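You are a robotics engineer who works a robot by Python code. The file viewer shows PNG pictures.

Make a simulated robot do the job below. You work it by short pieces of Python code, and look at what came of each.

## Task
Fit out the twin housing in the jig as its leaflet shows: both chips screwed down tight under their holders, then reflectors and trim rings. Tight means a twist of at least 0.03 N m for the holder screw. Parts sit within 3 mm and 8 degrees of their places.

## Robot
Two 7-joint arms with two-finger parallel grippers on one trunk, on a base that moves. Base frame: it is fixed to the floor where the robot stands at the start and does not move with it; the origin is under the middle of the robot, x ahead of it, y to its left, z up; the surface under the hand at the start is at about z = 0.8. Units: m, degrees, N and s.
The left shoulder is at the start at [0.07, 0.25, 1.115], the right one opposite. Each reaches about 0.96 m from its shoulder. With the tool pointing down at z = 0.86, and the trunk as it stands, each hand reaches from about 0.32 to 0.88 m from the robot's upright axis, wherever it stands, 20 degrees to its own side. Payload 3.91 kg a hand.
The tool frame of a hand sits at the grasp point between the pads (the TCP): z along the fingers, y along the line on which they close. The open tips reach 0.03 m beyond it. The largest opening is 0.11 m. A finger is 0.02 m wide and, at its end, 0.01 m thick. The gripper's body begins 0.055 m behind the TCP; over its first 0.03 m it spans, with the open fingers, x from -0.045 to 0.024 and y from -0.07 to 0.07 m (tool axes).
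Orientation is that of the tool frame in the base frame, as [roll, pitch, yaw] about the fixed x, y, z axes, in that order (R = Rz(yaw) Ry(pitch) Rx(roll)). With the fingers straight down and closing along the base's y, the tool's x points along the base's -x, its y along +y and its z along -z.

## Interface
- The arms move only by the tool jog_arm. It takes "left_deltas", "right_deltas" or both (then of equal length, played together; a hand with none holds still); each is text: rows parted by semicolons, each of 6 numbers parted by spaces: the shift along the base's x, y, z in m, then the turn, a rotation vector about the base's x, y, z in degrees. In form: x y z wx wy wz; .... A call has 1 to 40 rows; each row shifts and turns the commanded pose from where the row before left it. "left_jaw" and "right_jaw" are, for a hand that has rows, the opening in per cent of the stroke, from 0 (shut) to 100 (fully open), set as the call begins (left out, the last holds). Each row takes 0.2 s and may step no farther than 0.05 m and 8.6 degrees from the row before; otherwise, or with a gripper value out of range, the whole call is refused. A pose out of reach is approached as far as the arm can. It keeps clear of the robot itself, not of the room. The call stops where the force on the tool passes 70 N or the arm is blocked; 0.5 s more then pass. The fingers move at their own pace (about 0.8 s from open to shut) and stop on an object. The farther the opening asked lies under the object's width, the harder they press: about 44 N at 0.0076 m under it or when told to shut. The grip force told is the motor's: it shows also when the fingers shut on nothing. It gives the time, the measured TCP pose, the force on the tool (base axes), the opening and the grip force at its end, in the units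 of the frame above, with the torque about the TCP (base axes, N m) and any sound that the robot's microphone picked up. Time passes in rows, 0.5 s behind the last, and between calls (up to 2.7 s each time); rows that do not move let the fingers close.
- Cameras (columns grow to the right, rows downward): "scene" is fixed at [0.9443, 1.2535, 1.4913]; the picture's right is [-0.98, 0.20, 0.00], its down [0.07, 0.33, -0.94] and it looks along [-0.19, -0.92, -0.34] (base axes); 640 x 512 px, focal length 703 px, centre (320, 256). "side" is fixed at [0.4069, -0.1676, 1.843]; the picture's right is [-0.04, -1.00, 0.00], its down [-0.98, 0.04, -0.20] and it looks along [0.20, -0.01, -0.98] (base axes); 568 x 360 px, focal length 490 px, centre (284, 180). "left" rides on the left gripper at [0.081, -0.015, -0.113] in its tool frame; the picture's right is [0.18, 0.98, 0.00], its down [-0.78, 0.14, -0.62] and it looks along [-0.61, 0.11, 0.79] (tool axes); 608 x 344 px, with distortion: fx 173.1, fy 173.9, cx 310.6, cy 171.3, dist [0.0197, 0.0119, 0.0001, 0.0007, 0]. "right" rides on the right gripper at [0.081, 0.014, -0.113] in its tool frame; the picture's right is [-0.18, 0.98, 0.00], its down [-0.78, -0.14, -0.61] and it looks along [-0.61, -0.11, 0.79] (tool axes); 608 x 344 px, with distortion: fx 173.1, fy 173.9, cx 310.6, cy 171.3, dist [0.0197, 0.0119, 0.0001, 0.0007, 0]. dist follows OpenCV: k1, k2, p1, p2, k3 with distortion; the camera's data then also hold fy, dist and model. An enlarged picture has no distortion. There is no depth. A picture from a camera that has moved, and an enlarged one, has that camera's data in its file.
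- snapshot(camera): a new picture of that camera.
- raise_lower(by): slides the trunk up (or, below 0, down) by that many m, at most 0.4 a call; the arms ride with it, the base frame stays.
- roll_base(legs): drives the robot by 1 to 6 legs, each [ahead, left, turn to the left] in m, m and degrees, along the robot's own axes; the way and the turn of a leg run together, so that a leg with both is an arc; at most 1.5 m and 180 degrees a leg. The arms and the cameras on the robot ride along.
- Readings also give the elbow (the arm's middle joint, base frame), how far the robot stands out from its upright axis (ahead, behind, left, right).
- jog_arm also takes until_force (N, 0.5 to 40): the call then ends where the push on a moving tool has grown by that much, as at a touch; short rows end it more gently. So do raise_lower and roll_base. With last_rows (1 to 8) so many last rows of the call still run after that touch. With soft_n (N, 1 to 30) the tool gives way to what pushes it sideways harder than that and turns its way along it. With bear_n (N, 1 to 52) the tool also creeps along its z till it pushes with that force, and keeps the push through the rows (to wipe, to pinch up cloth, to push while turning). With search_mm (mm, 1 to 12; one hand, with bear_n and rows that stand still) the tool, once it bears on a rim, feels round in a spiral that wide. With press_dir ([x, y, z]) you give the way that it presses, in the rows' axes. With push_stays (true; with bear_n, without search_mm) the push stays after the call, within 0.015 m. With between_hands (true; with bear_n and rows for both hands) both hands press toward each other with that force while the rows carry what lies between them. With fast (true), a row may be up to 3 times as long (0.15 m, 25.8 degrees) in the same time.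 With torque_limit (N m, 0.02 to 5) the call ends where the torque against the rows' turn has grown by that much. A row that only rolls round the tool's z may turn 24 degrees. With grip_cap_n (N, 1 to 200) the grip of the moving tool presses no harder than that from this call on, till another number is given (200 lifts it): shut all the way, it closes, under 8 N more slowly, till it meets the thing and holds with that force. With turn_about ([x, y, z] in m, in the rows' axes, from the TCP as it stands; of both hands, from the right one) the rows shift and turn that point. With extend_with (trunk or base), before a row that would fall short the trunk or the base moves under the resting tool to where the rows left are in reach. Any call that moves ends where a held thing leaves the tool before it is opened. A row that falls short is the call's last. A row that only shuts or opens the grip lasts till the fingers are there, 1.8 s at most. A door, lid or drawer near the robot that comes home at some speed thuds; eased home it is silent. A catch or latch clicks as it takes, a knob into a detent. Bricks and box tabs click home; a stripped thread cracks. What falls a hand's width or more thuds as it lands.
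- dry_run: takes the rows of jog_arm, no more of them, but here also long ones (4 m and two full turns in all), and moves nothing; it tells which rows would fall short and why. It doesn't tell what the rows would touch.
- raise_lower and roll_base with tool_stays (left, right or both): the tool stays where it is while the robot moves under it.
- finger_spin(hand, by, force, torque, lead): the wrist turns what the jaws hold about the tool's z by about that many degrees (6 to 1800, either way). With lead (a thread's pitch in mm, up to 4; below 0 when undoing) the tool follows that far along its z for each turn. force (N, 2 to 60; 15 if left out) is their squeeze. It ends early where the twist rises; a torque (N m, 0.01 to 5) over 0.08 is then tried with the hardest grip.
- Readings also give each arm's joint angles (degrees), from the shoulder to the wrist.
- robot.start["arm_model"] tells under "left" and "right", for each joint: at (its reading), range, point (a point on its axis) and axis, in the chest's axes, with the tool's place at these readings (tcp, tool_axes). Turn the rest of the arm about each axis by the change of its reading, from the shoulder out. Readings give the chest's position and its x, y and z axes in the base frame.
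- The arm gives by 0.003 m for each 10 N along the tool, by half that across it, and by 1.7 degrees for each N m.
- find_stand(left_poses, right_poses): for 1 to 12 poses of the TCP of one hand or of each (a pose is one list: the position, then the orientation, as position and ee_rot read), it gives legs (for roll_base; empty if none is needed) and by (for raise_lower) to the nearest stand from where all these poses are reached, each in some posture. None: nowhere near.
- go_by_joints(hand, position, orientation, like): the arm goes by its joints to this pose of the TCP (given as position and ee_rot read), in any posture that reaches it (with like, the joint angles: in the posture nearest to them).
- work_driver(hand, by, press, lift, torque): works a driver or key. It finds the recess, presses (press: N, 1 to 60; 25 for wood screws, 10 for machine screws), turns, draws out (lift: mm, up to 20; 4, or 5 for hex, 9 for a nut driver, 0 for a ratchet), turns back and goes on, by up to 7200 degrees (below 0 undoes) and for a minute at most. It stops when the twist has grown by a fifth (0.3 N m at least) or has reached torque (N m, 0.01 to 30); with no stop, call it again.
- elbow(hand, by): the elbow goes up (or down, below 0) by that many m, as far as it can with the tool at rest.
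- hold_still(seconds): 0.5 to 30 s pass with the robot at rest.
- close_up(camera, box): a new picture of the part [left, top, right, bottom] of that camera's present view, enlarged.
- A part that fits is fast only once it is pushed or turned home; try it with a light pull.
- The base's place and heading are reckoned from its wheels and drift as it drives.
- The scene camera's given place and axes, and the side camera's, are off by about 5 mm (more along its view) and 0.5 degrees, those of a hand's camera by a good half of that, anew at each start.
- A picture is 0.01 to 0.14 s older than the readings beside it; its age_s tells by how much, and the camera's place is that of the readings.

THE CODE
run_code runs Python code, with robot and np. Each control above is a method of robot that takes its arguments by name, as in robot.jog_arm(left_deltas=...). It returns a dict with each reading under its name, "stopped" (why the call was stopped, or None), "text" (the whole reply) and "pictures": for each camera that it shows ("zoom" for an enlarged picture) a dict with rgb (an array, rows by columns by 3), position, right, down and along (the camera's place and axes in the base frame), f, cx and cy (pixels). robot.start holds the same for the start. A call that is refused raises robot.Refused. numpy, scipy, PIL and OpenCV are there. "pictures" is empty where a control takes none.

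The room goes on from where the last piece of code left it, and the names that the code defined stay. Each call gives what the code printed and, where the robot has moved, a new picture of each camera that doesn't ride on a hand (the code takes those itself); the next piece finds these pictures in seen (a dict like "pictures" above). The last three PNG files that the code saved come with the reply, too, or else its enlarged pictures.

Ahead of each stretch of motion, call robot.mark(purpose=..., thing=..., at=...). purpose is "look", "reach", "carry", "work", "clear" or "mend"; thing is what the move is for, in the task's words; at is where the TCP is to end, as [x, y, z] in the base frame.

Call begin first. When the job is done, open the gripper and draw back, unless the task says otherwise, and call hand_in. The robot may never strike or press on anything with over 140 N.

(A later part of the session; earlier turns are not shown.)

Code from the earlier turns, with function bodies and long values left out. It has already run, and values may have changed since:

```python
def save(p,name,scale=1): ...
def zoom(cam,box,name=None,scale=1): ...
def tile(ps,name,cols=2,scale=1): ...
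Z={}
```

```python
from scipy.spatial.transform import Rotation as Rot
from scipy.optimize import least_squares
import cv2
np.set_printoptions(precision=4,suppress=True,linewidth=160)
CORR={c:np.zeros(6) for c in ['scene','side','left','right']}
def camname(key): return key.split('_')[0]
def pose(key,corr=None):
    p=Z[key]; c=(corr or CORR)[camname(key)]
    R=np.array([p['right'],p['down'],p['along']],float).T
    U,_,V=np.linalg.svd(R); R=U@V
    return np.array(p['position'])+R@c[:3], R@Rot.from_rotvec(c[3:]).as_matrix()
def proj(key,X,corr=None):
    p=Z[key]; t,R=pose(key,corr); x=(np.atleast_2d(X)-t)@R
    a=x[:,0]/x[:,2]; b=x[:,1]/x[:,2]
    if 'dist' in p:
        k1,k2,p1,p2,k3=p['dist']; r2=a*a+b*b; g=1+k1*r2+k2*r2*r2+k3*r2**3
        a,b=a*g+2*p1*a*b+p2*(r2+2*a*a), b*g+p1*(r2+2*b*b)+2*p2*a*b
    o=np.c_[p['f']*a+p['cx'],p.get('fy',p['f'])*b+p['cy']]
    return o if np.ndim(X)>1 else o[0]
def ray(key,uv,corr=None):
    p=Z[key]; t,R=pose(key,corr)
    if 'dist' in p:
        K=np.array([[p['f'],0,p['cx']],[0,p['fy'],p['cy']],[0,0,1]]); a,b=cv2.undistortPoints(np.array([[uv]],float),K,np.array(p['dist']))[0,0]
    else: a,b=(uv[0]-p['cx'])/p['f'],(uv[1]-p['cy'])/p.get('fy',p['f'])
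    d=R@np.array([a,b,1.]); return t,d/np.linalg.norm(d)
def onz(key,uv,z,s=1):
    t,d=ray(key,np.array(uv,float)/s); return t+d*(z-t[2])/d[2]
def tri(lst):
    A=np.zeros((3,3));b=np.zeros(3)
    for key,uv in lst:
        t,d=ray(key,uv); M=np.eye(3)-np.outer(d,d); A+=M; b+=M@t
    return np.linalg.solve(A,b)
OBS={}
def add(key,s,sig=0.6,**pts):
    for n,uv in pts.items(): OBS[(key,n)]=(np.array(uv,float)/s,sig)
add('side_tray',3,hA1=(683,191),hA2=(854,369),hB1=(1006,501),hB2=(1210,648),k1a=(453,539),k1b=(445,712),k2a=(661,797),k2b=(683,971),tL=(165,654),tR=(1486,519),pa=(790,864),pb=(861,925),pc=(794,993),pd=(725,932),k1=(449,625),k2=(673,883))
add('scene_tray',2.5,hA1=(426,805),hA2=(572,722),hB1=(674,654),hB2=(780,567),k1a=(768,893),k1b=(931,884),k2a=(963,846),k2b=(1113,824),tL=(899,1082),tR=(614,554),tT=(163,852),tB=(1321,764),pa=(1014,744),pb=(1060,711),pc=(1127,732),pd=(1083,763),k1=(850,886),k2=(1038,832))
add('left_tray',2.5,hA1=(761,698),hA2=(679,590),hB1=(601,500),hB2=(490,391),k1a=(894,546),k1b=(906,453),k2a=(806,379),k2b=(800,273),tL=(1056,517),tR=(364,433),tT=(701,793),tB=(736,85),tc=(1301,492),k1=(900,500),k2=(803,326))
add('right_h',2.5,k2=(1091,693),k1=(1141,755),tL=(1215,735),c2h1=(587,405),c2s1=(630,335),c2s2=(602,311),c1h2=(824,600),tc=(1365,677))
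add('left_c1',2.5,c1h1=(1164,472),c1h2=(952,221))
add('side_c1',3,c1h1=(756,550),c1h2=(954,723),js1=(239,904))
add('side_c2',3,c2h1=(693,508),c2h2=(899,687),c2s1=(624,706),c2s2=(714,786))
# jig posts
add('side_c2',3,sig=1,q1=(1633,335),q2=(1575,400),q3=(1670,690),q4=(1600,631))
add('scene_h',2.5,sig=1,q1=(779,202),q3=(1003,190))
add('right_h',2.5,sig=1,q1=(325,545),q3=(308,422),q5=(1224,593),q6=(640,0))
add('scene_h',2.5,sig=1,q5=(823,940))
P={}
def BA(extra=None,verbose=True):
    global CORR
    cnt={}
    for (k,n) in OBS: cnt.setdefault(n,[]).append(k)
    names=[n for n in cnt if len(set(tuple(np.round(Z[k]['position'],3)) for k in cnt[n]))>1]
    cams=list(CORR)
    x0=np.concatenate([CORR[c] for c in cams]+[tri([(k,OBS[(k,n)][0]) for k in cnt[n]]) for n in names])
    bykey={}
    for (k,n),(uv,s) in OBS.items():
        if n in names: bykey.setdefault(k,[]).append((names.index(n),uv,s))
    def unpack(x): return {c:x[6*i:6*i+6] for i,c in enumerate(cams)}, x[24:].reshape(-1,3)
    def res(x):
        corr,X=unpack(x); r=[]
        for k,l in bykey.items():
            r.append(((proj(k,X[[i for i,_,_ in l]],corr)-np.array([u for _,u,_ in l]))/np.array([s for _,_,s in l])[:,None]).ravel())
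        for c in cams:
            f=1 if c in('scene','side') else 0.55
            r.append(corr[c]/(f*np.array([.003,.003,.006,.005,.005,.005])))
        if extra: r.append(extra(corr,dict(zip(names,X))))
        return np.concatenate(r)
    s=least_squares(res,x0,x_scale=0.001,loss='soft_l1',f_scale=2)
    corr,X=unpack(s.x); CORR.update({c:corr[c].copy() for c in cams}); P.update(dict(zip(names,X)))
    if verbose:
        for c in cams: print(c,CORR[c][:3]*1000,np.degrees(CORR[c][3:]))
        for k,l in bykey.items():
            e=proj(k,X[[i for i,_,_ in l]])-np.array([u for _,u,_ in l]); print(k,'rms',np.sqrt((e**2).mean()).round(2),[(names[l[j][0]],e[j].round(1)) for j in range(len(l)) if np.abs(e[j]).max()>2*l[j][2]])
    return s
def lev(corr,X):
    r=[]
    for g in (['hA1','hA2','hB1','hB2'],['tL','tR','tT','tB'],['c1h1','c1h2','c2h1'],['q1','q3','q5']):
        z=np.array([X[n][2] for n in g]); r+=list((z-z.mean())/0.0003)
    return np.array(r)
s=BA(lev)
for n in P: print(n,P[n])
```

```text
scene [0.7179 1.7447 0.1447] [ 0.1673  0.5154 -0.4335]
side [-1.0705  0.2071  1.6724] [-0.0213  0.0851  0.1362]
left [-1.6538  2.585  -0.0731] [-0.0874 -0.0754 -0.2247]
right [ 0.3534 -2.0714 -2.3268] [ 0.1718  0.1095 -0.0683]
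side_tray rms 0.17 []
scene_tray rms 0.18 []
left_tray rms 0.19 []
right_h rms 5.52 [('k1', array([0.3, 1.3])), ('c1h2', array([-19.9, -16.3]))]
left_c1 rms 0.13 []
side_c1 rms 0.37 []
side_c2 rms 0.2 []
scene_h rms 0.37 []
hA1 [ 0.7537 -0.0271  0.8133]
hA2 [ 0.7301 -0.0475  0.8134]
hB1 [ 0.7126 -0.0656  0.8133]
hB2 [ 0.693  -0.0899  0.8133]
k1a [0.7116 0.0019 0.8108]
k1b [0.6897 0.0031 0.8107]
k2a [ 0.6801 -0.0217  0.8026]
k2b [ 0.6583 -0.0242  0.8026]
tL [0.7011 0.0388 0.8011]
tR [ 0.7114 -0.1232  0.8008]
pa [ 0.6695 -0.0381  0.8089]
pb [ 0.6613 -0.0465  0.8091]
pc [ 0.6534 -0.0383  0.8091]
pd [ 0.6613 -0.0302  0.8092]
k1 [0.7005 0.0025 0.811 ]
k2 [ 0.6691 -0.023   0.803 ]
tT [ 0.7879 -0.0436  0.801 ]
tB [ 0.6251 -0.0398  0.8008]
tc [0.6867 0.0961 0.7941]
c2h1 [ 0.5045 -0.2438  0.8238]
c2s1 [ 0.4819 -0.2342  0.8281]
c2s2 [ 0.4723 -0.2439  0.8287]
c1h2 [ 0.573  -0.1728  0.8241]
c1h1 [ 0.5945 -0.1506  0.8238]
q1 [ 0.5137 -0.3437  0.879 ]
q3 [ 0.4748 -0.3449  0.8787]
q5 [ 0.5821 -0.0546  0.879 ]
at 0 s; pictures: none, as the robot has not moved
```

```python
OBS[('right_h','c1h1')]=OBS.pop(('right_h','c1h2'))
s=BA(lev)
for n in ['c1h1','c1h2','c2h1','hA1','hA2','k1','k2','tc']: print(n,P[n])
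zf=P['c1h1'][2]
P['c2h2']=onz('side_c2',(899,687),zf,3)
C1=(P['c1h1']+P['c1h2'])/2; C2=(P['c2h1']+P['c2h2'])/2
print('C',C1,C2,np.linalg.norm(C1-C2),np.linalg.norm(P['c1h1']-P['c1h2']),np.linalg.norm(P['c2h1']-P['c2h2']),np.linalg.norm(P['hA1']-P['hA2']))
ang=lambda v:np.degrees(np.arctan2(v[1],v[0]))
print(ang(C1-C2),ang(P['c1h1']-P['c1h2']),ang(P['c2h1']-P['c2h2']),ang(P['hA1']-P['hA2']),ang(P['hB1']-P['hB2']),ang(P['k1a']-P['k1b']),ang(P['k2a']-P['k2b']))
def circfit(obs,c0,r0,fixxy=False,fixz=False):
    # obs: list of (key,scale,[uv..]); horizontal circle
    def res(x):
        c=np.array([c0[0] if fixxy else x[0],c0[1] if fixxy else x[1],c0[2] if fixz else x[2]]); r=[]
        th=np.linspace(0,2*np.pi,721); pts=c+x[3]*np.c_[np.cos(th),np.sin(th),0*th]
        for key,s,l in obs:
            q=proj(key,pts); A=q[:-1];D=q[1:]-A
            for uv in l:
                u=np.array(uv)/s; t=np.clip(((u-A)*D).sum(1)/(D*D).sum(1),0,1); e=u-A-t[:,None]*D; i=np.argmin((e*e).sum(1))
                r.append((e[i,0]*D[i,1]-e[i,1]*D[i,0])/np.linalg.norm(D[i]))
        return np.r_[r,(x[:3]-c0)*1e-2]
    o=least_squares(res,np.r_[c0,r0],x_scale=.001); 
    return o.x[:3],o.x[3],np.sqrt((o.fun**2).mean())
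print('rim in',circfit([('side_c1',3,[(478,552),(1222,552),(850,188),(850,914)]),('scene_h',2.5,[(353,635),(911,635),(632,536),(632,741)]),('left_c1',2.5,[(404,100),(1192,480),(940,767)])],np.r_[C1[:2],.88],.04))
print('rim in2',circfit([('side_c2',3,[(468,555),(1216,555),(842,180),(842,929)]),('scene_h',2.5,[(783,375),(1303,375),(1043,287),(1043,467)])],np.r_[C2[:2],.88],.04))
print('floor',circfit([('side_c1',3,[(625,640),(1087,640),(850,408),(850,862)]),('left_c1',2.5,[(833,250),(838,190),(960,62)])],C1,.027))
print('step3',circfit([('side_c1',3,[(850,292),(700,335),(600,420)]),('left_c1',2.5,[(660,170),(680,300),(690,20)])],C1+[0,0,.02],.035,fixxy=True))
print('step2',circfit([('side_c1',3,[(850,258),(690,302)]),('left_c1',2.5,[(582,170),(655,410),(830,630)])],C1+[0,0,.03],.037,fixxy=True))
print('step1',circfit([('side_c1',3,[(850,222),(700,255)]),('left_c1',2.5,[(497,170),(540,340),(735,630)])],C1+[0,0,.04],.039,fixxy=True))
print('holder',circfit([('side_tray',3,[(606,283),(932,283),(769,124),(769,438)]),('scene_tray',2.5,[(355,765),(645,765),(500,698),(500,832)])],(P['hA1']+P['hA2'])/2,.02))
print('holder in',circfit([('side_tray',3,[(697,280),(841,280),(769,211),(769,350)]),('scene_tray',2.5,[(436,765),(564,765),(500,734),(500,794)])],(P['hA1']+P['hA2'])/2,.01))
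print('holder bot',circfit([('scene_tray',2.5,[(500,857)])],(P['hA1']+P['hA2'])/2,.0196,fixxy=True))
for uv in [(454,520),(560,628),(445,733),(339,625)]: print(onz('side_tray',uv,P['k1a'][2],3))
for uv in [(660,779),(565,900),(686,991)]: print(onz('side_tray',uv,P['k2a'][2],3))
for uv in [(849,515),(978,630),(860,759),(732,641),(636,720),(660,697),(808,830),(783,858)]: print(onz('side_c1',uv,zf,3)-C1)
```

```text
scene [ 0.6807  2.1938 -0.1087] [ 0.1803  0.5115 -0.4548]
side [-0.0099  0.4538  1.2609] [-0.002   0.0199  0.1146]
left [-1.5228  2.05    0.5174] [-0.1473 -0.0896 -0.1888]
right [ 0.5856 -1.5049 -3.2904] [ 0.1577  0.072  -0.0973]
side_tray rms 0.17 []
scene_tray rms 0.17 []
left_tray rms 0.2 []
right_h rms 0.52 []
left_c1 rms 0.06 []
side_c1 rms 0.12 []
side_c2 rms 0.16 []
scene_h rms 0.39 []
c1h1 [ 0.5948 -0.1506  0.8224]
c1h2 [ 0.5732 -0.173   0.8224]
c2h1 [ 0.5048 -0.2439  0.8223]
hA1 [ 0.7538 -0.0268  0.8133]
hA2 [ 0.7303 -0.0472  0.8133]
k1 [0.7006 0.0028 0.811 ]
k2 [ 0.6693 -0.0227  0.803 ]
tc [0.6868 0.0961 0.7946]
C [ 0.584  -0.1618  0.8224] [ 0.494  -0.2551  0.8224] 0.12966012800587987 0.031106360459026778 0.031233824910021742 0.031206407967721977
46.051380604502974 46.112318336628945 46.11713921705353 40.972622376725255 51.06165213272981 -3.13083224965206 6.3933425998834545
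rim in (array([ 0.5837, -0.1618,  0.881 ]), np.float64(0.041001176049238426), np.float64(1.167487614644883))
rim in2 (array([ 0.4936, -0.2554,  0.8809]), np.float64(0.04091280550966661), np.float64(0.8142391660950846))
floor (array([ 0.584 , -0.1618,  0.8225]), np.float64(0.027228059229331764), np.float64(0.6944229650201243))
step3 (array([ 0.584 , -0.1618,  0.841 ]), np.float64(0.03730705058517304), np.float64(1.1927918343088215))
step2 (array([ 0.584 , -0.1618,  0.8525]), np.float64(0.0387306766421315), np.float64(0.9877556596663745))
step1 (array([ 0.584 , -0.1618,  0.8662]), np.float64(0.040276753952019496), np.float64(0.47243621552109116))
holder (array([ 0.742 , -0.0371,  0.8132]), np.float64(0.019943441538193316), np.float64(0.11953177828177589))
holder in (array([ 0.742 , -0.0371,  0.8132]), np.float64(0.008822926847146376), np.float64(0.09491994879348621))
holder bot (array([ 0.7421, -0.037 ,  0.8133]), np.float64(0.02726934360086154), np.float64(5.796924204003463e-14))
[0.714  0.0021 0.8108]
[ 0.6998 -0.0107  0.8108]
[0.6872 0.0034 0.8108]
[0.7013 0.0161 0.8108]
[ 0.6825 -0.0214  0.8026]
[ 0.6678 -0.0096  0.8026]
[ 0.6558 -0.0242  0.8026]
[0.0146 0.0001 0.    ]
[ 0.0002 -0.0145  0.    ]
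[-0.0146 -0.      0.    ]
[0.0001 0.0144 0.    ]
[-0.0088  0.026   0.    ]
[-0.0062  0.0231  0.    ]
[-0.0227  0.0064  0.    ]
[-0.0259  0.0094  0.    ]
at 0 s; pictures: none, as the robot has not moved
```

```python
Z['left_f']=zoom('left',[160,110,290,200],'a.png',2.5)
Z['scene_r']=zoom('scene',[165,275,275,360],'b.png',2.5)
Z['scene_r2']=zoom('scene',[255,240,361,325],'c.png',2.5)
```

```text
at 0 s; pictures: a.png, b.png, c.png
```

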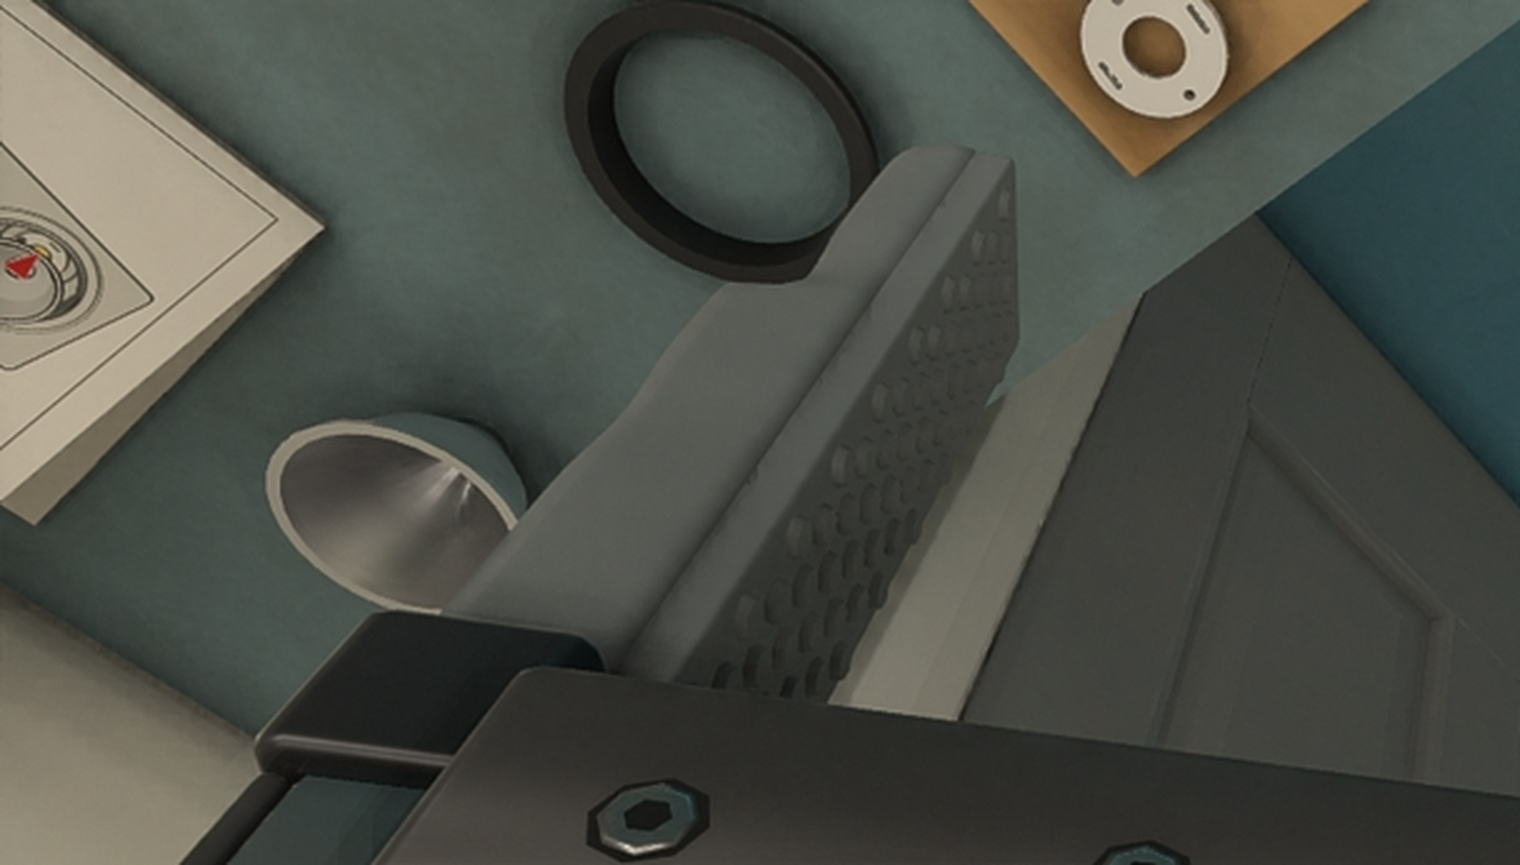

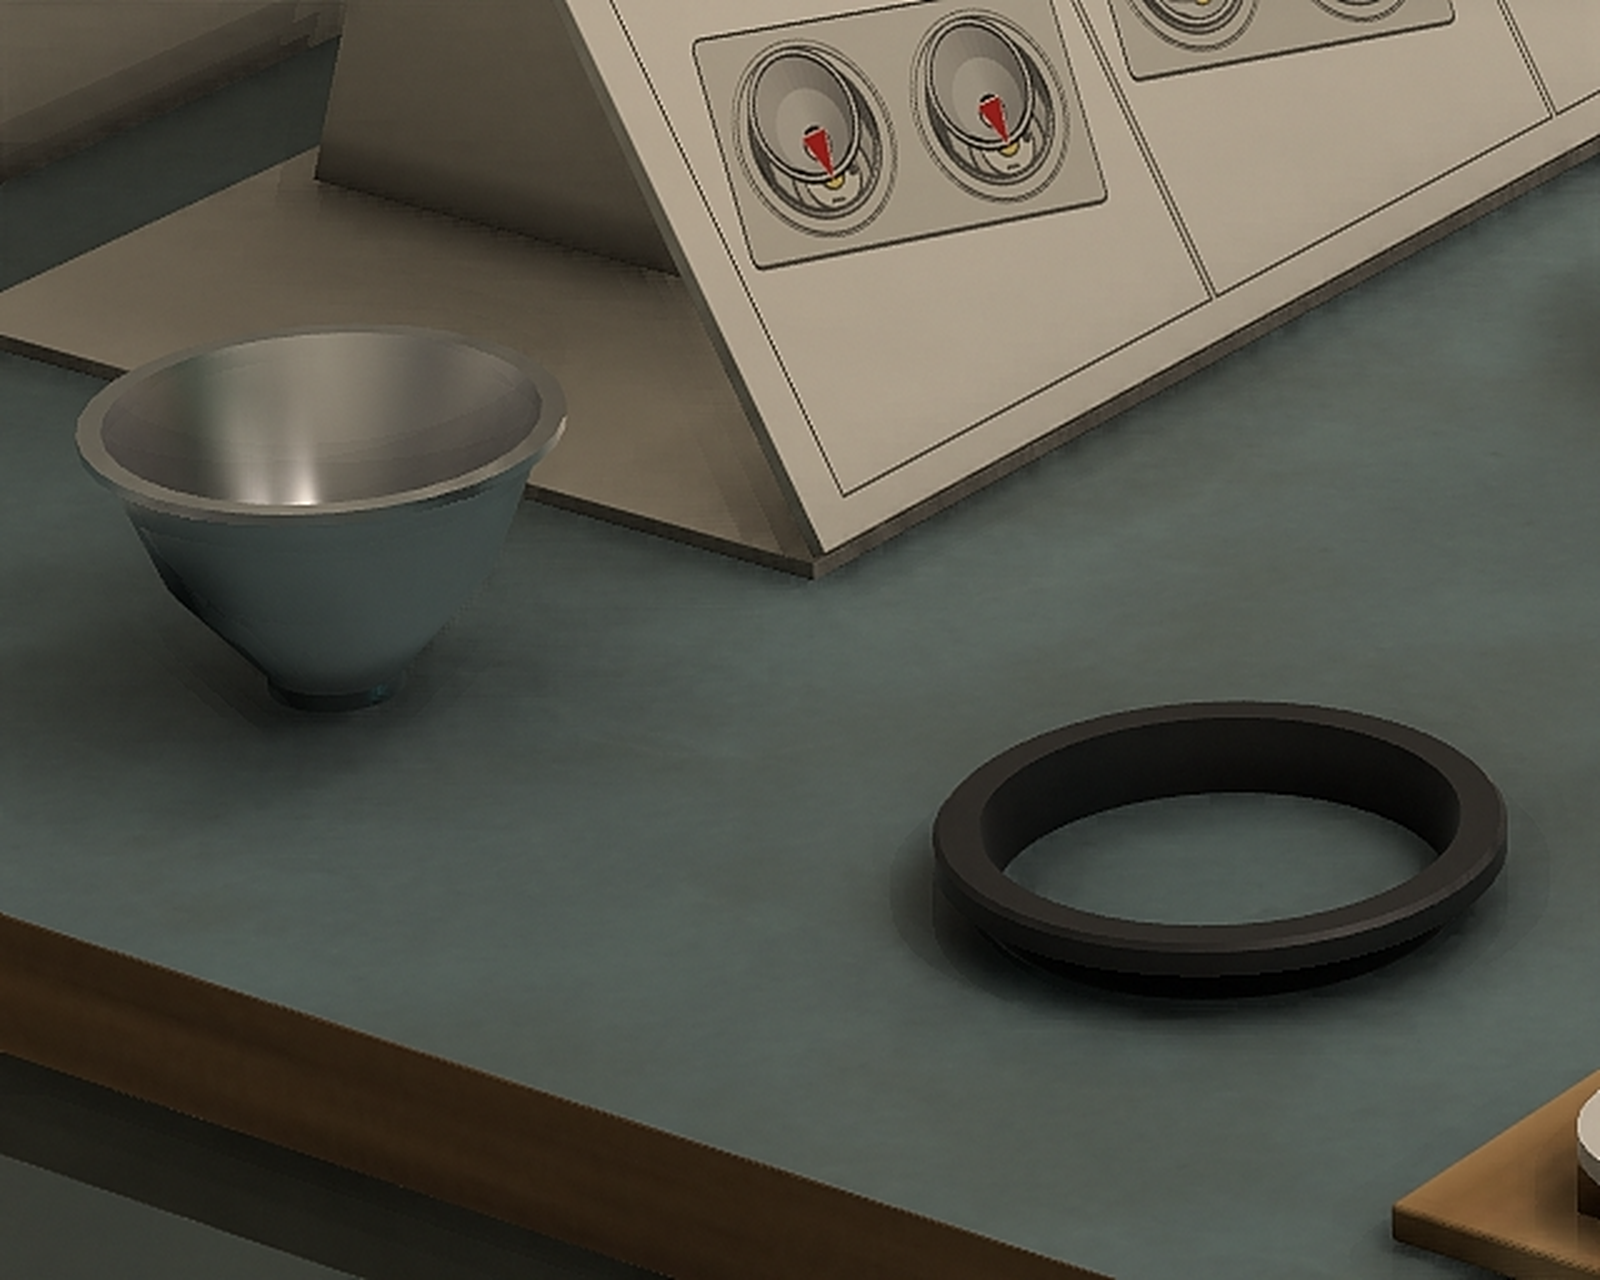

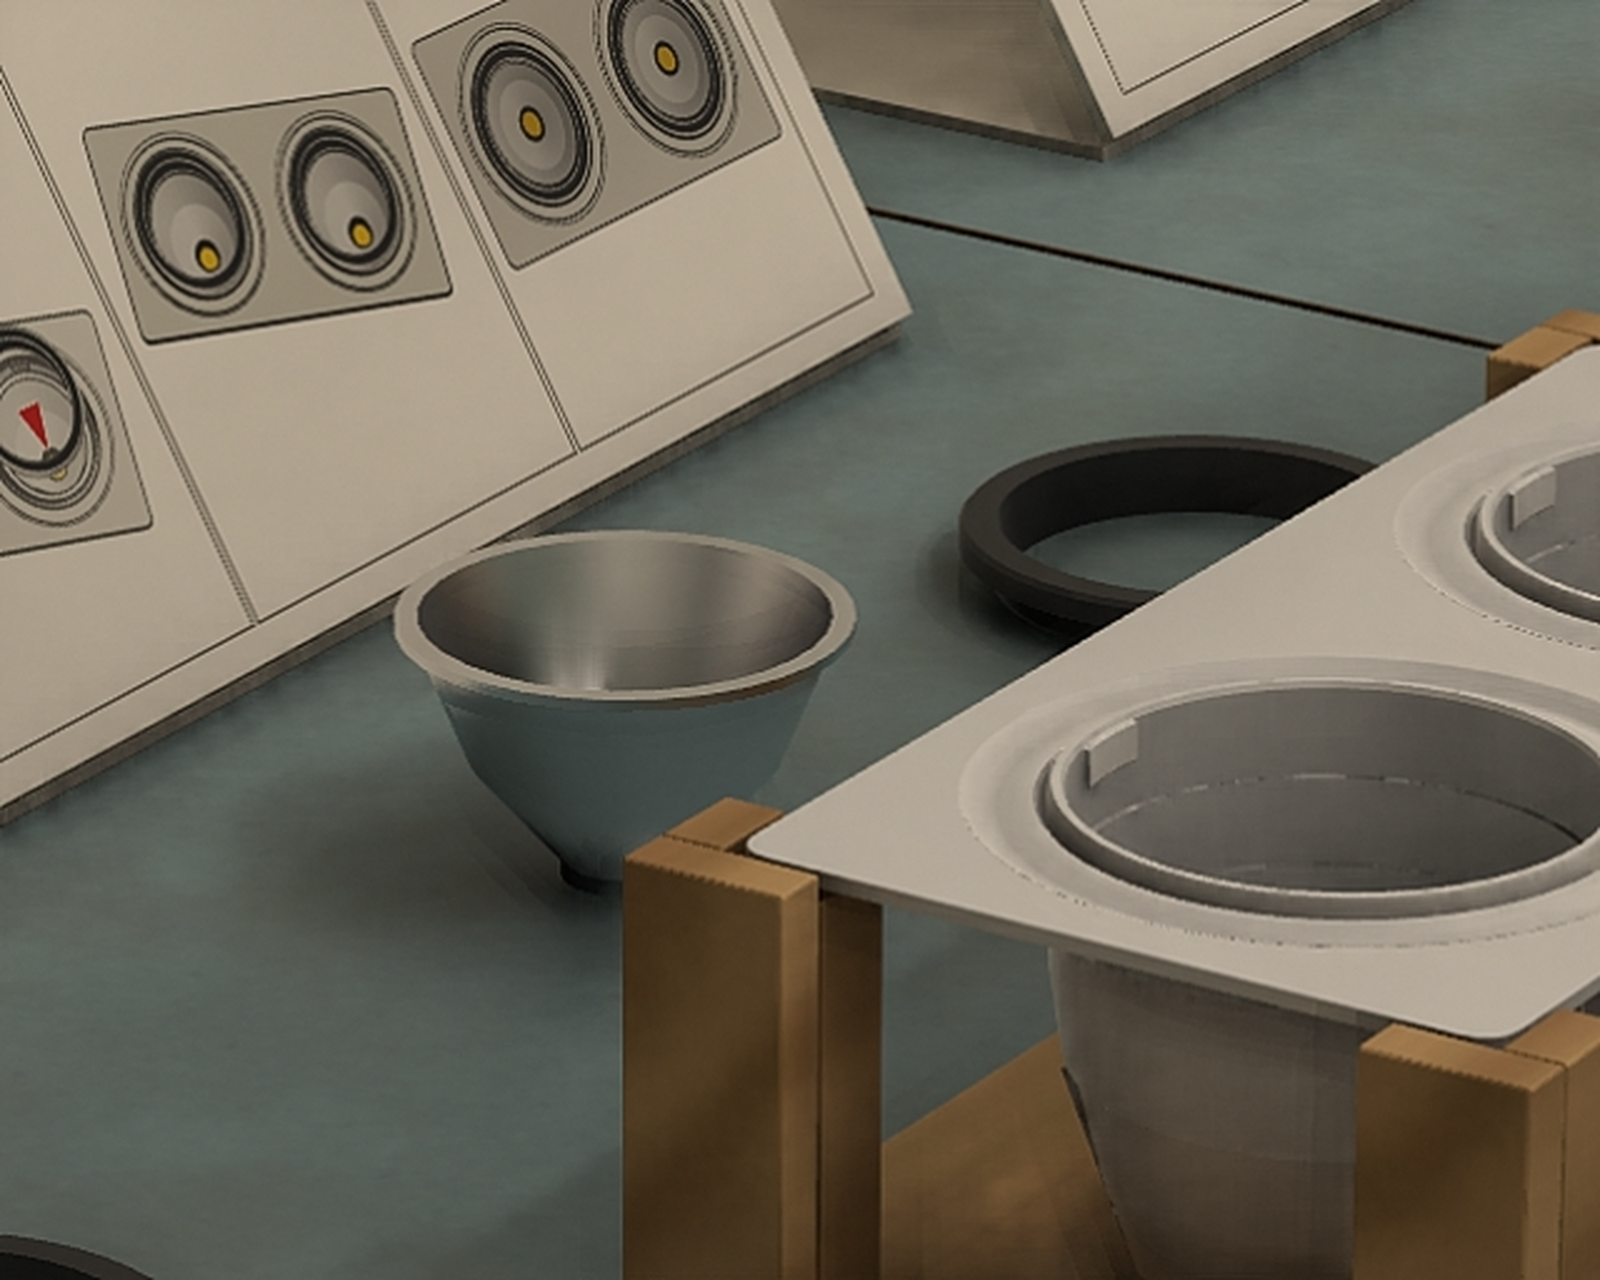

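```python
ST=dict(robot.start)
def Rm(rpy): return Rot.from_euler('xyz',rpy,degrees=True).as_matrix()
def tp(h,st=None):
    st=st or ST; return np.array(st[h+'_position']),Rm(st[h+'_ee_rot'])
def onplane_tool(key,uv,s,h,axis,val,st=None):
    p,R=tp(h,st); t,d=ray(key,np.array(uv,float)/s); t=R.T@(t-p); d=R.T@d
    return t+d*(val-t[axis])/d[axis]
for uv in [(1013,160),(975,150),(910,148),(850,215),(810,280),(725,283),(625,415),(445,610),(680,685),(620,665),(585,635),(380,612),(260,740)]:
    print(uv,onplane_tool('left_f',uv,2.5,'left',0,0.010)*1000,onplane_tool('left_f',uv,2.5,'left',0,0.011)*1000)
print('scene: far finger pad corners');
for uv in [(611,968),(764,963),(622,420),(775,510)]: print(onplane_tool('scene_g',uv,2.5,'left',1,-0.055)*1000)
for uv in [(845,1245),(1018,1240),(860,1013),(1037,1005),(860,640),(1050,632)]: print(onplane_tool('scene_g',uv,2.5,'left',1,0.065)*1000,onplane_tool('scene_g',uv,2.5,'left',1,0.070)*1000)
Z['side_r1']=zoom('side',[245,15,340,75]);Z['side_r2']=zoom('side',[230,72,325,132]);Z['side_r3']=zoom('side',[320,125,415,185]);Z['side_r4']=zoom('side',[375,185,470,245])
tile([Z['side_r1'],Z['side_r2'],Z['side_r3'],Z['side_r4']],'a.png',2,1.5)
Z['right_d']=zoom('right',[240,45,340,150],'b.png',2.5)
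Z['scene_d']=zoom('scene',[330,200,436,285],'c.png',2.5)
```

```text
(1013, 160) [ 10.     -53.8414  27.7104] [ 11.     -53.2919  25.7071]
(975, 150) [ 10.     -57.3412  28.4042] [ 11.     -56.7417  26.391 ]
(910, 148) [ 10.     -62.4511  26.6909] [ 11.     -61.7786  24.7021]
(850, 215) [ 10.     -63.0422  13.1524] [ 11.     -62.3612  11.357 ]
(810, 280) [ 10.     -62.3428   2.1938] [ 11.     -61.6719   0.5549]
(725, 283) [ 10.     -67.6904  -0.1373] [ 11.     -66.9431  -1.7429]
(625, 415) [ 10.     -66.9997 -18.3812] [ 11.     -66.2622 -19.7263]
(445, 610) [ 10.     -67.7831 -39.1793] [ 11.     -67.0345 -40.2273]
(680, 685) [ 10.     -53.6071 -42.6269] [ 11.     -53.0609 -43.6257]
(620, 665) [ 10.     -57.2216 -41.6881] [ 11.     -56.6237 -42.7003]
(585, 635) [ 10.     -59.999  -39.6716] [ 11.     -59.3615 -40.7126]
(380, 612) [ 10.     -70.7911 -40.0418] [ 11.     -69.9995 -41.0775]
(260, 740) [ 10.     -71.0021 -50.4808] [ 11.     -70.2075 -51.3675]
scene: far finger pad corners
[-11.1703 -55.      31.8413]
[  8.5994 -55.      32.1821]
[-10.8849 -55.     -38.1521]
[  8.792  -55.     -26.0219]
[-11.4956  65.      31.6194] [-12.8078  70.      30.0228]
[ 9.1044 65.     32.1711] [ 7.7009 70.     30.5721]
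[-10.379   65.       3.9824] [-11.6962  70.       2.5083]
[10.5363 65.      4.1014] [ 9.1264 70.      2.6268]
[-11.4272  65.     -39.7262] [-12.7397  70.     -41.0065]
[ 10.7522  65.     -39.6916] [  9.3414  70.     -40.9719]
at 0 s; pictures: a.png, b.png, c.png
```

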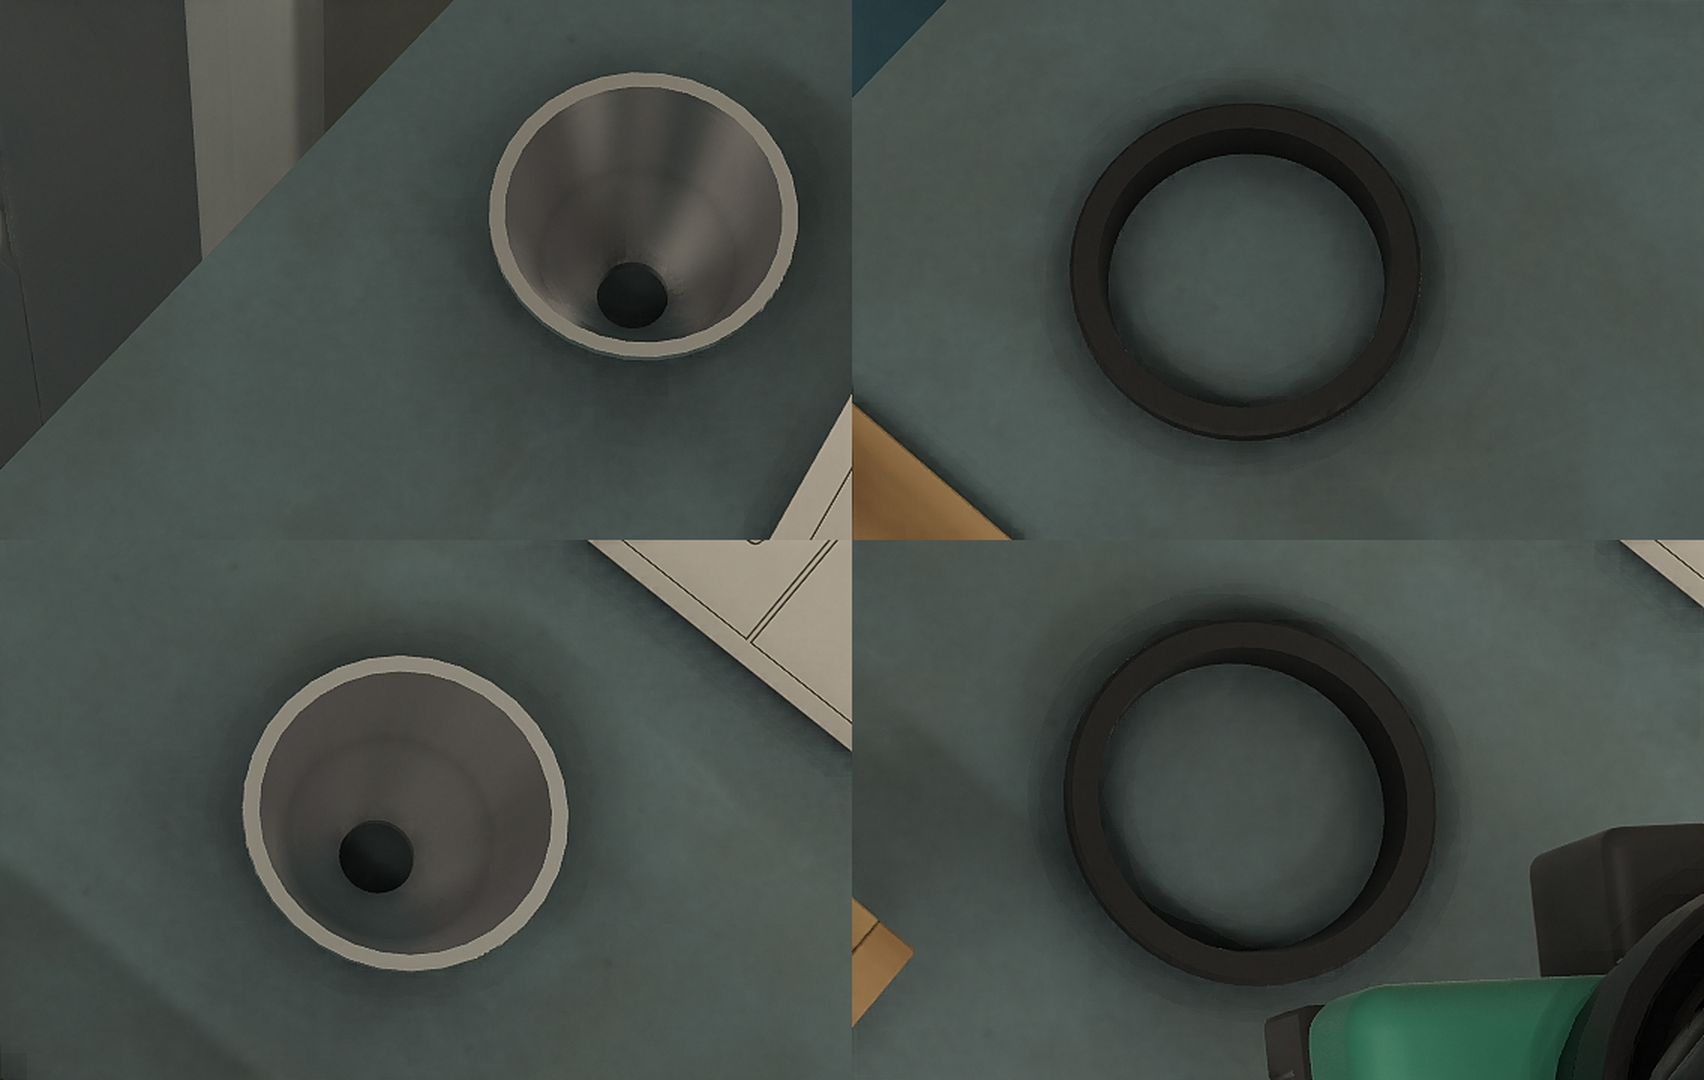

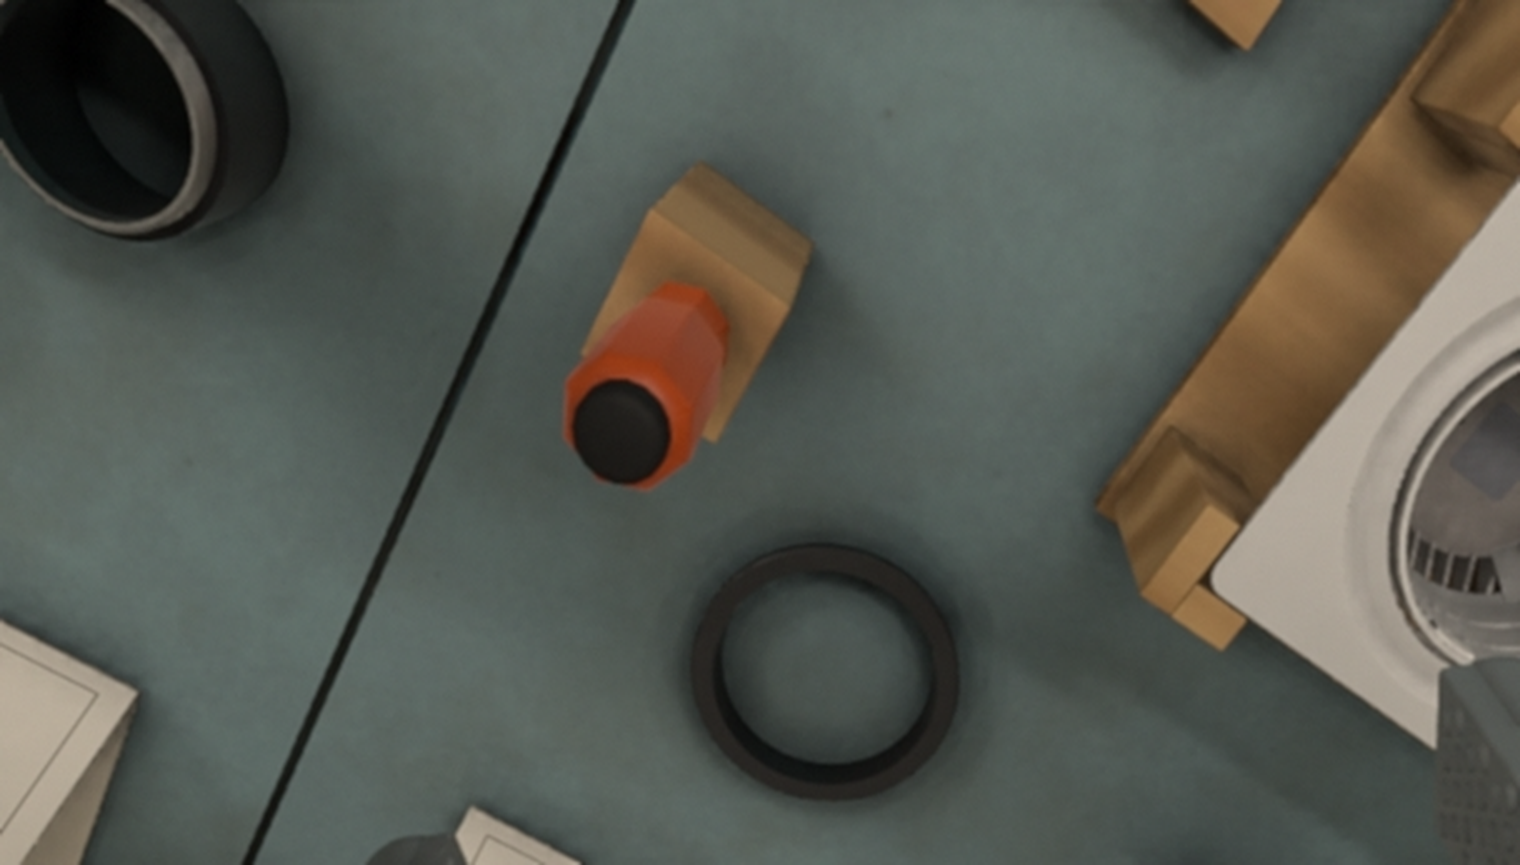

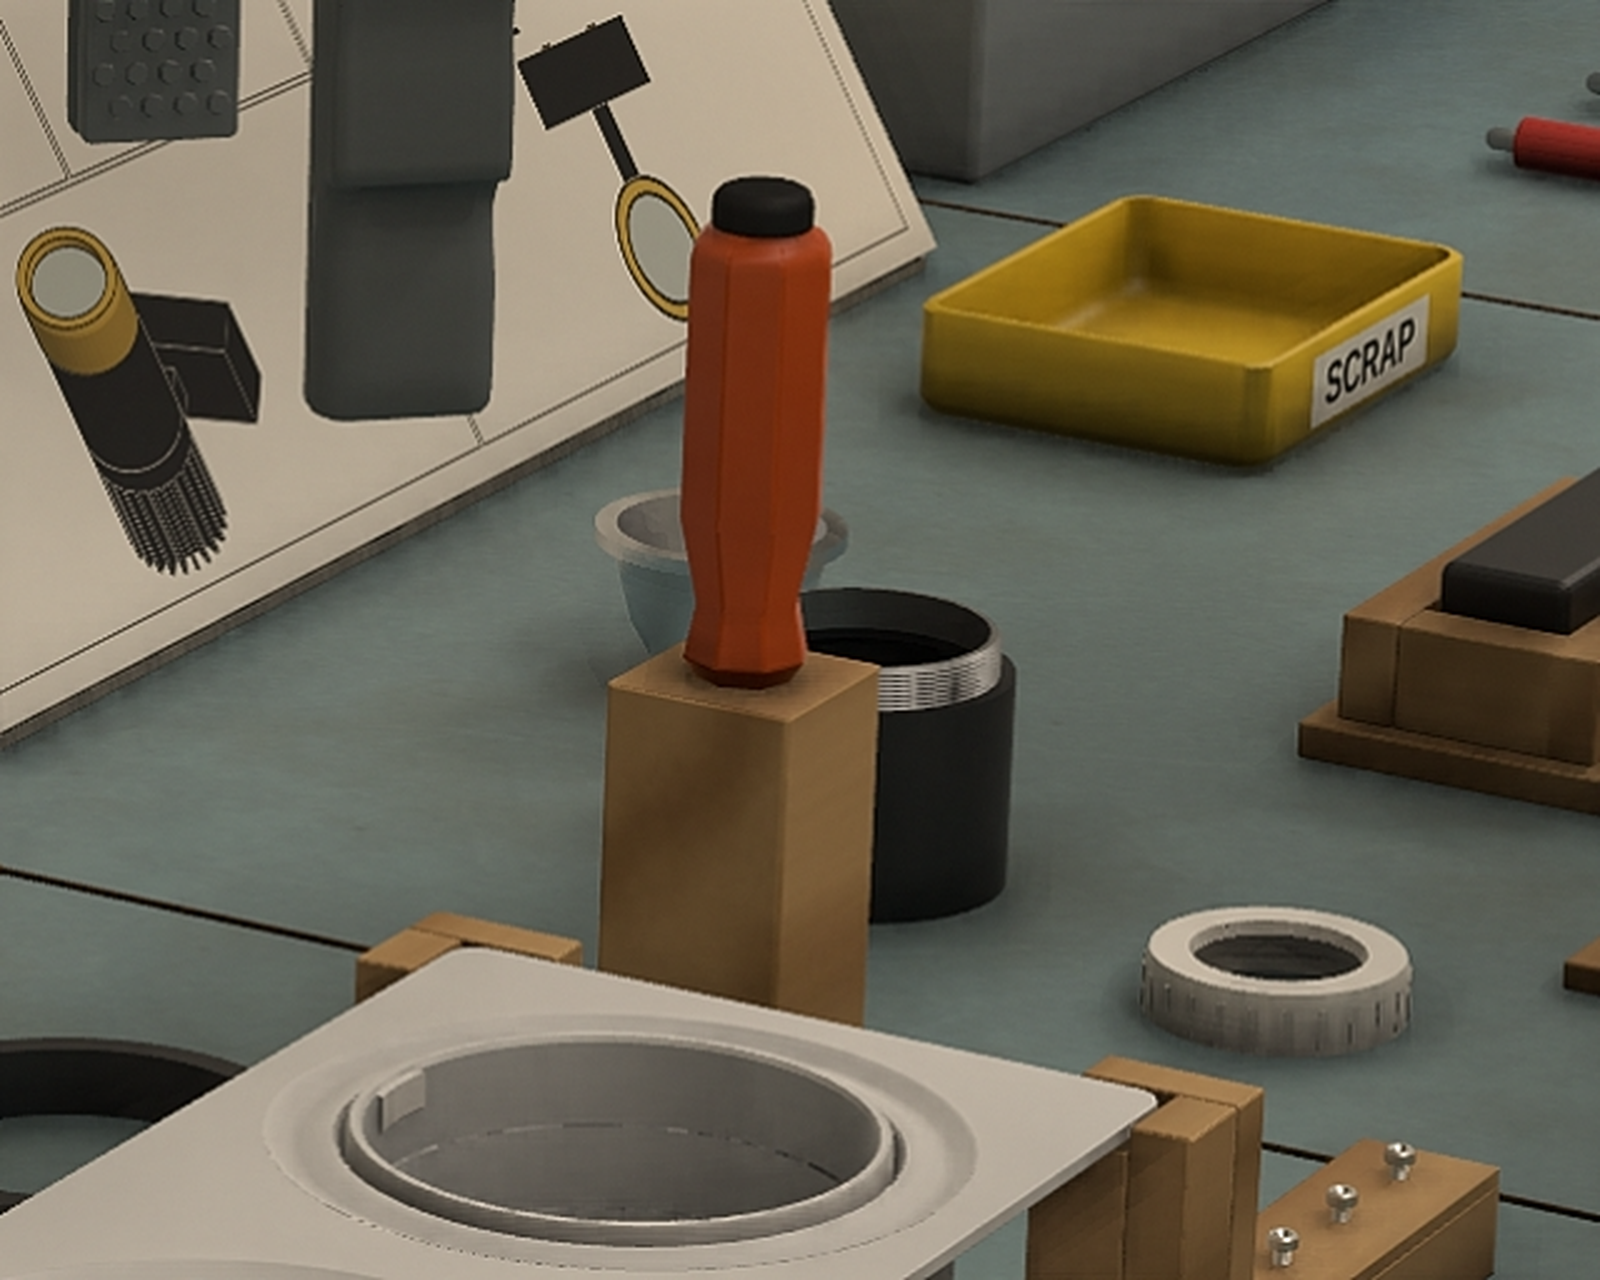

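```python
def off(l,dx,dy): return [(u-dx,v-dy) for u,v in l]
print('refl1 out',circfit([('side_r1',1.5,[(489,214),(798,214),(643,72),(643,357)]),('scene_r',2.5,[(76,432),(567,412),(330,328),(310,513)])],np.array([.94,-.26,.835]),.037))
print('refl1 in',circfit([('side_r1',1.5,[(505,214),(782,214),(643,86),(643,342)]),('scene_r',2.5,[(101,430),(542,412),(330,334),(310,504)])],np.array([.94,-.26,.835]),.037))
print('refl2 out',circfit([('side_r3',1.5,off([(243,813),(568,813),(405,656),(405,971)],0,540)),('scene_r2',2.5,[(394,617),(857,613),(625,530),(625,700)])],np.array([.66,-.35,.835]),.037))
print('refl2 in',circfit([('side_r3',1.5,off([(259,813),(552,813),(405,671),(405,954)],0,540)),('scene_r2',2.5,[(417,617),(834,613),(625,539),(625,690)])],np.array([.66,-.35,.835]),.037))
print('ring1 in top',circfit([('side_r2',1.5,off([(1098,268),(1393,268),(1245,128),(1245,407)],852,0)),('scene_r',2.5,[(980,826),(1461,815),(1220,717),(1220,925)])],np.array([.79,-.16,.81]),.037))
print('ring1 out',circfit([('side_r2',1.5,off([(1070,270),(1421,270),(1245,102),(1245,438)],852,0)),('scene_r',2.5,[(933,835),(1507,820),(1220,702),(1220,951)])],np.array([.79,-.16,.81]),.042))
print('ring2 out',circfit([('side_r4',1.5,off([(1064,800),(1436,805),(1250,620),(1250,986)],852,540)),('right_d',2.5,[(692,671),(959,671),(826,543),(826,799)]),('scene_r2',2.5,[(959,525),(1200,434)])],np.array([.53,-.46,.81]),.042))
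print('ring2 in',circfit([('side_r4',1.5,off([(1098,800),(1408,805),(1250,647),(1250,950)],852,540)),('scene_r2',2.5,[(1000,520),(1200,447)])],np.array([.53,-.46,.81]),.042))
def sil(key,s,uv,c):
    # point on ray nearest to vertical axis through c: returns radius, z
    t,d=ray(key,np.array(uv)/s); k=((np.array(c[:2])-t[:2])@d[:2])/(d[:2]@d[:2]); q=t+k*d; return np.round([np.linalg.norm(q[:2]-c[:2])*1000,q[2]*1000],1)
def zatr(key,s,uv,c,r,near=True):
    t,d=ray(key,np.array(uv)/s); k=((np.array(c[:2])-t[:2])@d[:2])/(d[:2]@d[:2]); q=t+k*d; m=np.linalg.norm(q[:2]-c[:2]); dk=np.sqrt(max(r*r-m*m,0))/np.linalg.norm(d[:2]); return (t+(k+(-dk if near else dk))*d)[2]
add('scene_d',2.5,sig=1,db1=(609,686),db2=(785,722),db3=(879,666),dtop=(764,190),s4=(1401,1153),s3=(1342,1196),s2=(1283,1239))
add('right_d',2.5,sig=1,db1=(716,441),db2=(790,302),db3=(652,210),dtop=(620,433))
Z['side_s']=zoom('side',[325,278,420,338]); add('side_s',1.5,**dict(zip(['s1','s2','s3','s4'],off([(1170,714),(1252,788),(1335,860),(1419,934)],852,540))))
for n in ['db1','db2','db3','dtop','s2','s3','s4']: print(n,tri([(k,uv) for (k,m),(uv,_) in OBS.items() if m==n]))
```

```text
refl1 out (array([ 0.9289, -0.2628,  0.841 ]), np.float64(0.0381485819961779), np.float64(0.5758403607772046))
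refl1 in (array([ 0.9289, -0.2628,  0.8412]), np.float64(0.03427606485673307), np.float64(0.2447108102526968))
refl2 out (array([ 0.6584, -0.3496,  0.8408]), np.float64(0.038192062595363355), np.float64(0.2562637759406586))
refl2 in (array([ 0.6585, -0.3496,  0.8409]), np.float64(0.03436415088450737), np.float64(0.44783014754524547))
ring1 in top (array([ 0.7988, -0.1619,  0.8072]), np.float64(0.03659390381535882), np.float64(0.10313381358986745))
ring1 out (array([ 0.7987, -0.1619,  0.8063]), np.float64(0.043769381665839734), np.float64(0.4617347973426509))
ring2 out (array([ 0.5336, -0.4611,  0.8059]), np.float64(0.04385136791750606), np.float64(0.455124952037687))
ring2 in (array([ 0.5342, -0.4618,  0.8063]), np.float64(0.03635978557951611), np.float64(0.7947694908160107))
db1 [ 0.4372 -0.4618  0.8823]
db2 [ 0.4113 -0.4372  0.8821]
db3 [ 0.387  -0.4626  0.8828]
dtop [ 0.4115 -0.462   0.9724]
s2 [ 0.3504 -0.3384  0.8187]
s3 [ 0.3338 -0.3558  0.8186]
s4 [ 0.3169 -0.3732  0.8187]
at 0 s; pictures: 045_zoom.png
```

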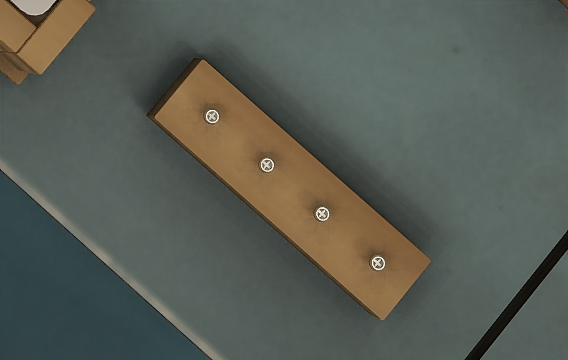

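```python
RF1=np.array([.9289,-.2628,.841]);RF2=np.array([.6584,-.3496,.841]);RG1=np.array([.7987,-.1619,.807]);RG2=np.array([.5338,-.4613,.807])
for uv in [(124,500),(168,590),(268,680),(270,698),(530,475),(500,560),(405,680),(403,695)]: print('refl',uv,sil('scene_r',2.5,uv,RF1))
print('refl rim bottom',zatr('scene_r',2.5,(310,523),RF1,.038),'base bottom',zatr('scene_r',2.5,(335,710),RF1,.0105))
print('ring flange top/bot',zatr('scene_r',2.5,(1220,944),RG1,.043),zatr('scene_r',2.5,(1220,951),RG1,.0438),zatr('scene_r',2.5,(1220,976),RG1,.0438),[zatr('scene_r',2.5,(1220,998),RG1,r) for r in(.038,.039,.04)], 'inner bottom',zatr('scene_r',2.5,(1240,792),RG1,.0365,False))
HA=(P['hA1']+P['hA2'])/2;HB=(P['hB1']+P['hB2'])/2
print('holder bottom',zatr('scene_tray',2.5,(500,857),HA,.02),zatr('scene_tray',2.5,(500,832),HA,.02))
D=np.array([.4118,-.462,.9724])
for uv in [(713,205),(815,205),(690,255),(832,255),(680,510),(822,510),(695,600),(800,600),(685,660),(806,660)]: print('drv',uv,sil('scene_d',2.5,uv,D))
print('lug',[zatr('scene_h',2.5,uv,C1,.0395,False) for uv in[(378,600),(384,635),(429,572),(431,606)]])
for uv in [(1036,242),(1036,250),(1130,336),(1138,328)]: print(onz('side_c1',uv,.8805,3)-C1,np.linalg.norm((onz('side_c1',uv,.8805,3)-C1)[:2]))
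print('outer rim',circfit([('side_c1',3,[(460,552),(1238,552),(850,170),(850,932)])],np.r_[C1[:2],.881],.043,fixz=True))
print('recess',circfit([('side_c1',3,[(340,552),(1357,552),(850,54),(850,1054)]),('scene_h',2.5,[(249,650),(1010,650),(630,507),(630,795)])],np.r_[C1[:2],.881],.055))
print('recess in',circfit([('side_c1',3,[(442,552),(1256,552),(850,152),(850,953)]),('scene_h',2.5,[(326,655),(935,655),(630,769)])],np.r_[C1[:2],.878],.045))
def rpy(R): return Rot.from_matrix(R).as_euler('xyz',degrees=True)
def Rdown(yaw): return Rot.from_euler('z',yaw,degrees=True).as_matrix()@np.diag([-1.,1,-1])
def ps(p,yaw): return [float(x) for x in list(p)+list(rpy(Rdown(yaw)))]
print(robot.find_stand(left_poses=[ps([.70,0,.84],-44),ps([.67,-.02,.83],46),ps([.742,-.037,.84],-44),ps([.584,-.162,.85],-44),ps([.494,-.255,.85],-44),ps([.494,-.255,.85],46),ps([.929,-.263,.86],-44),ps([.8,-.16,.83],-44)],right_poses=[ps([.41,-.46,.94],-44),ps([.41,-.46,1.05],-44),ps([.584,-.162,.97],-44),ps([.32,-.37,.97],-44)])['text'])
```

```text
refl (124, 500) [ 31.4 829.5]
refl (168, 590) [ 25.5 813.4]
refl (268, 680) [ 10.8 796.4]
refl (270, 698) [ 10.7 793.2]
refl (530, 475) [ 31.9 829. ]
refl (500, 560) [ 26.5 814.6]
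refl (405, 680) [ 10.6 794.7]
refl (403, 695) [ 10.2 792.1]
refl rim bottom 0.8397065008532258 base bottom 0.7950955983390081
ring flange top/bot 0.8071838110930866 0.8064259189277992 0.8023027301099712 [np.float64(0.7957647219837825), np.float64(0.7962653103384884), np.float64(0.796765891392837)] inner bottom 0.7941884046399766
holder bottom 0.8094871144941366 0.8132857375635616
drv (713, 205) [  9.1 969.6]
drv (815, 205) [  8.7 970.3]
drv (690, 255) [ 12.8 960.3]
drv (832, 255) [ 12.1 961.3]
drv (680, 510) [ 12.8 913.2]
drv (822, 510) [ 12.3 914.2]
drv (695, 600) [  9.5 896.5]
drv (800, 600) [  9.1 897.2]
drv (685, 660) [ 10.9 885.2]
drv (806, 660) [ 10.6 886. ]
lug [np.float64(0.8812192353495765), np.float64(0.874432540970814), np.float64(0.8803440933346414), np.float64(0.8745983138708574)]
[ 0.0338 -0.0224  0.0581] 0.04056861370253467
[ 0.0329 -0.0224  0.0581] 0.03978569863055216
[ 0.0226 -0.0324  0.0581] 0.03954135772857788
[ 0.0235 -0.0334  0.0581] 0.040808743103641326
outer rim (array([ 0.5839, -0.1619,  0.881 ]), np.float64(0.0431147439470251), np.float64(0.21362649258526153))
recess (array([ 0.584 , -0.1618,  0.8795]), np.float64(0.05658346841605337), np.float64(0.5103487860602343))
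recess in (array([ 0.584 , -0.1618,  0.8792]), np.float64(0.04535865911765105), np.float64(0.2940473216991576))
legs: [[0.15, -0.075, 0.0], [0.0, 0.0, -30.0]]
by: -0.1
at 0 s; pictures: scene, side
```

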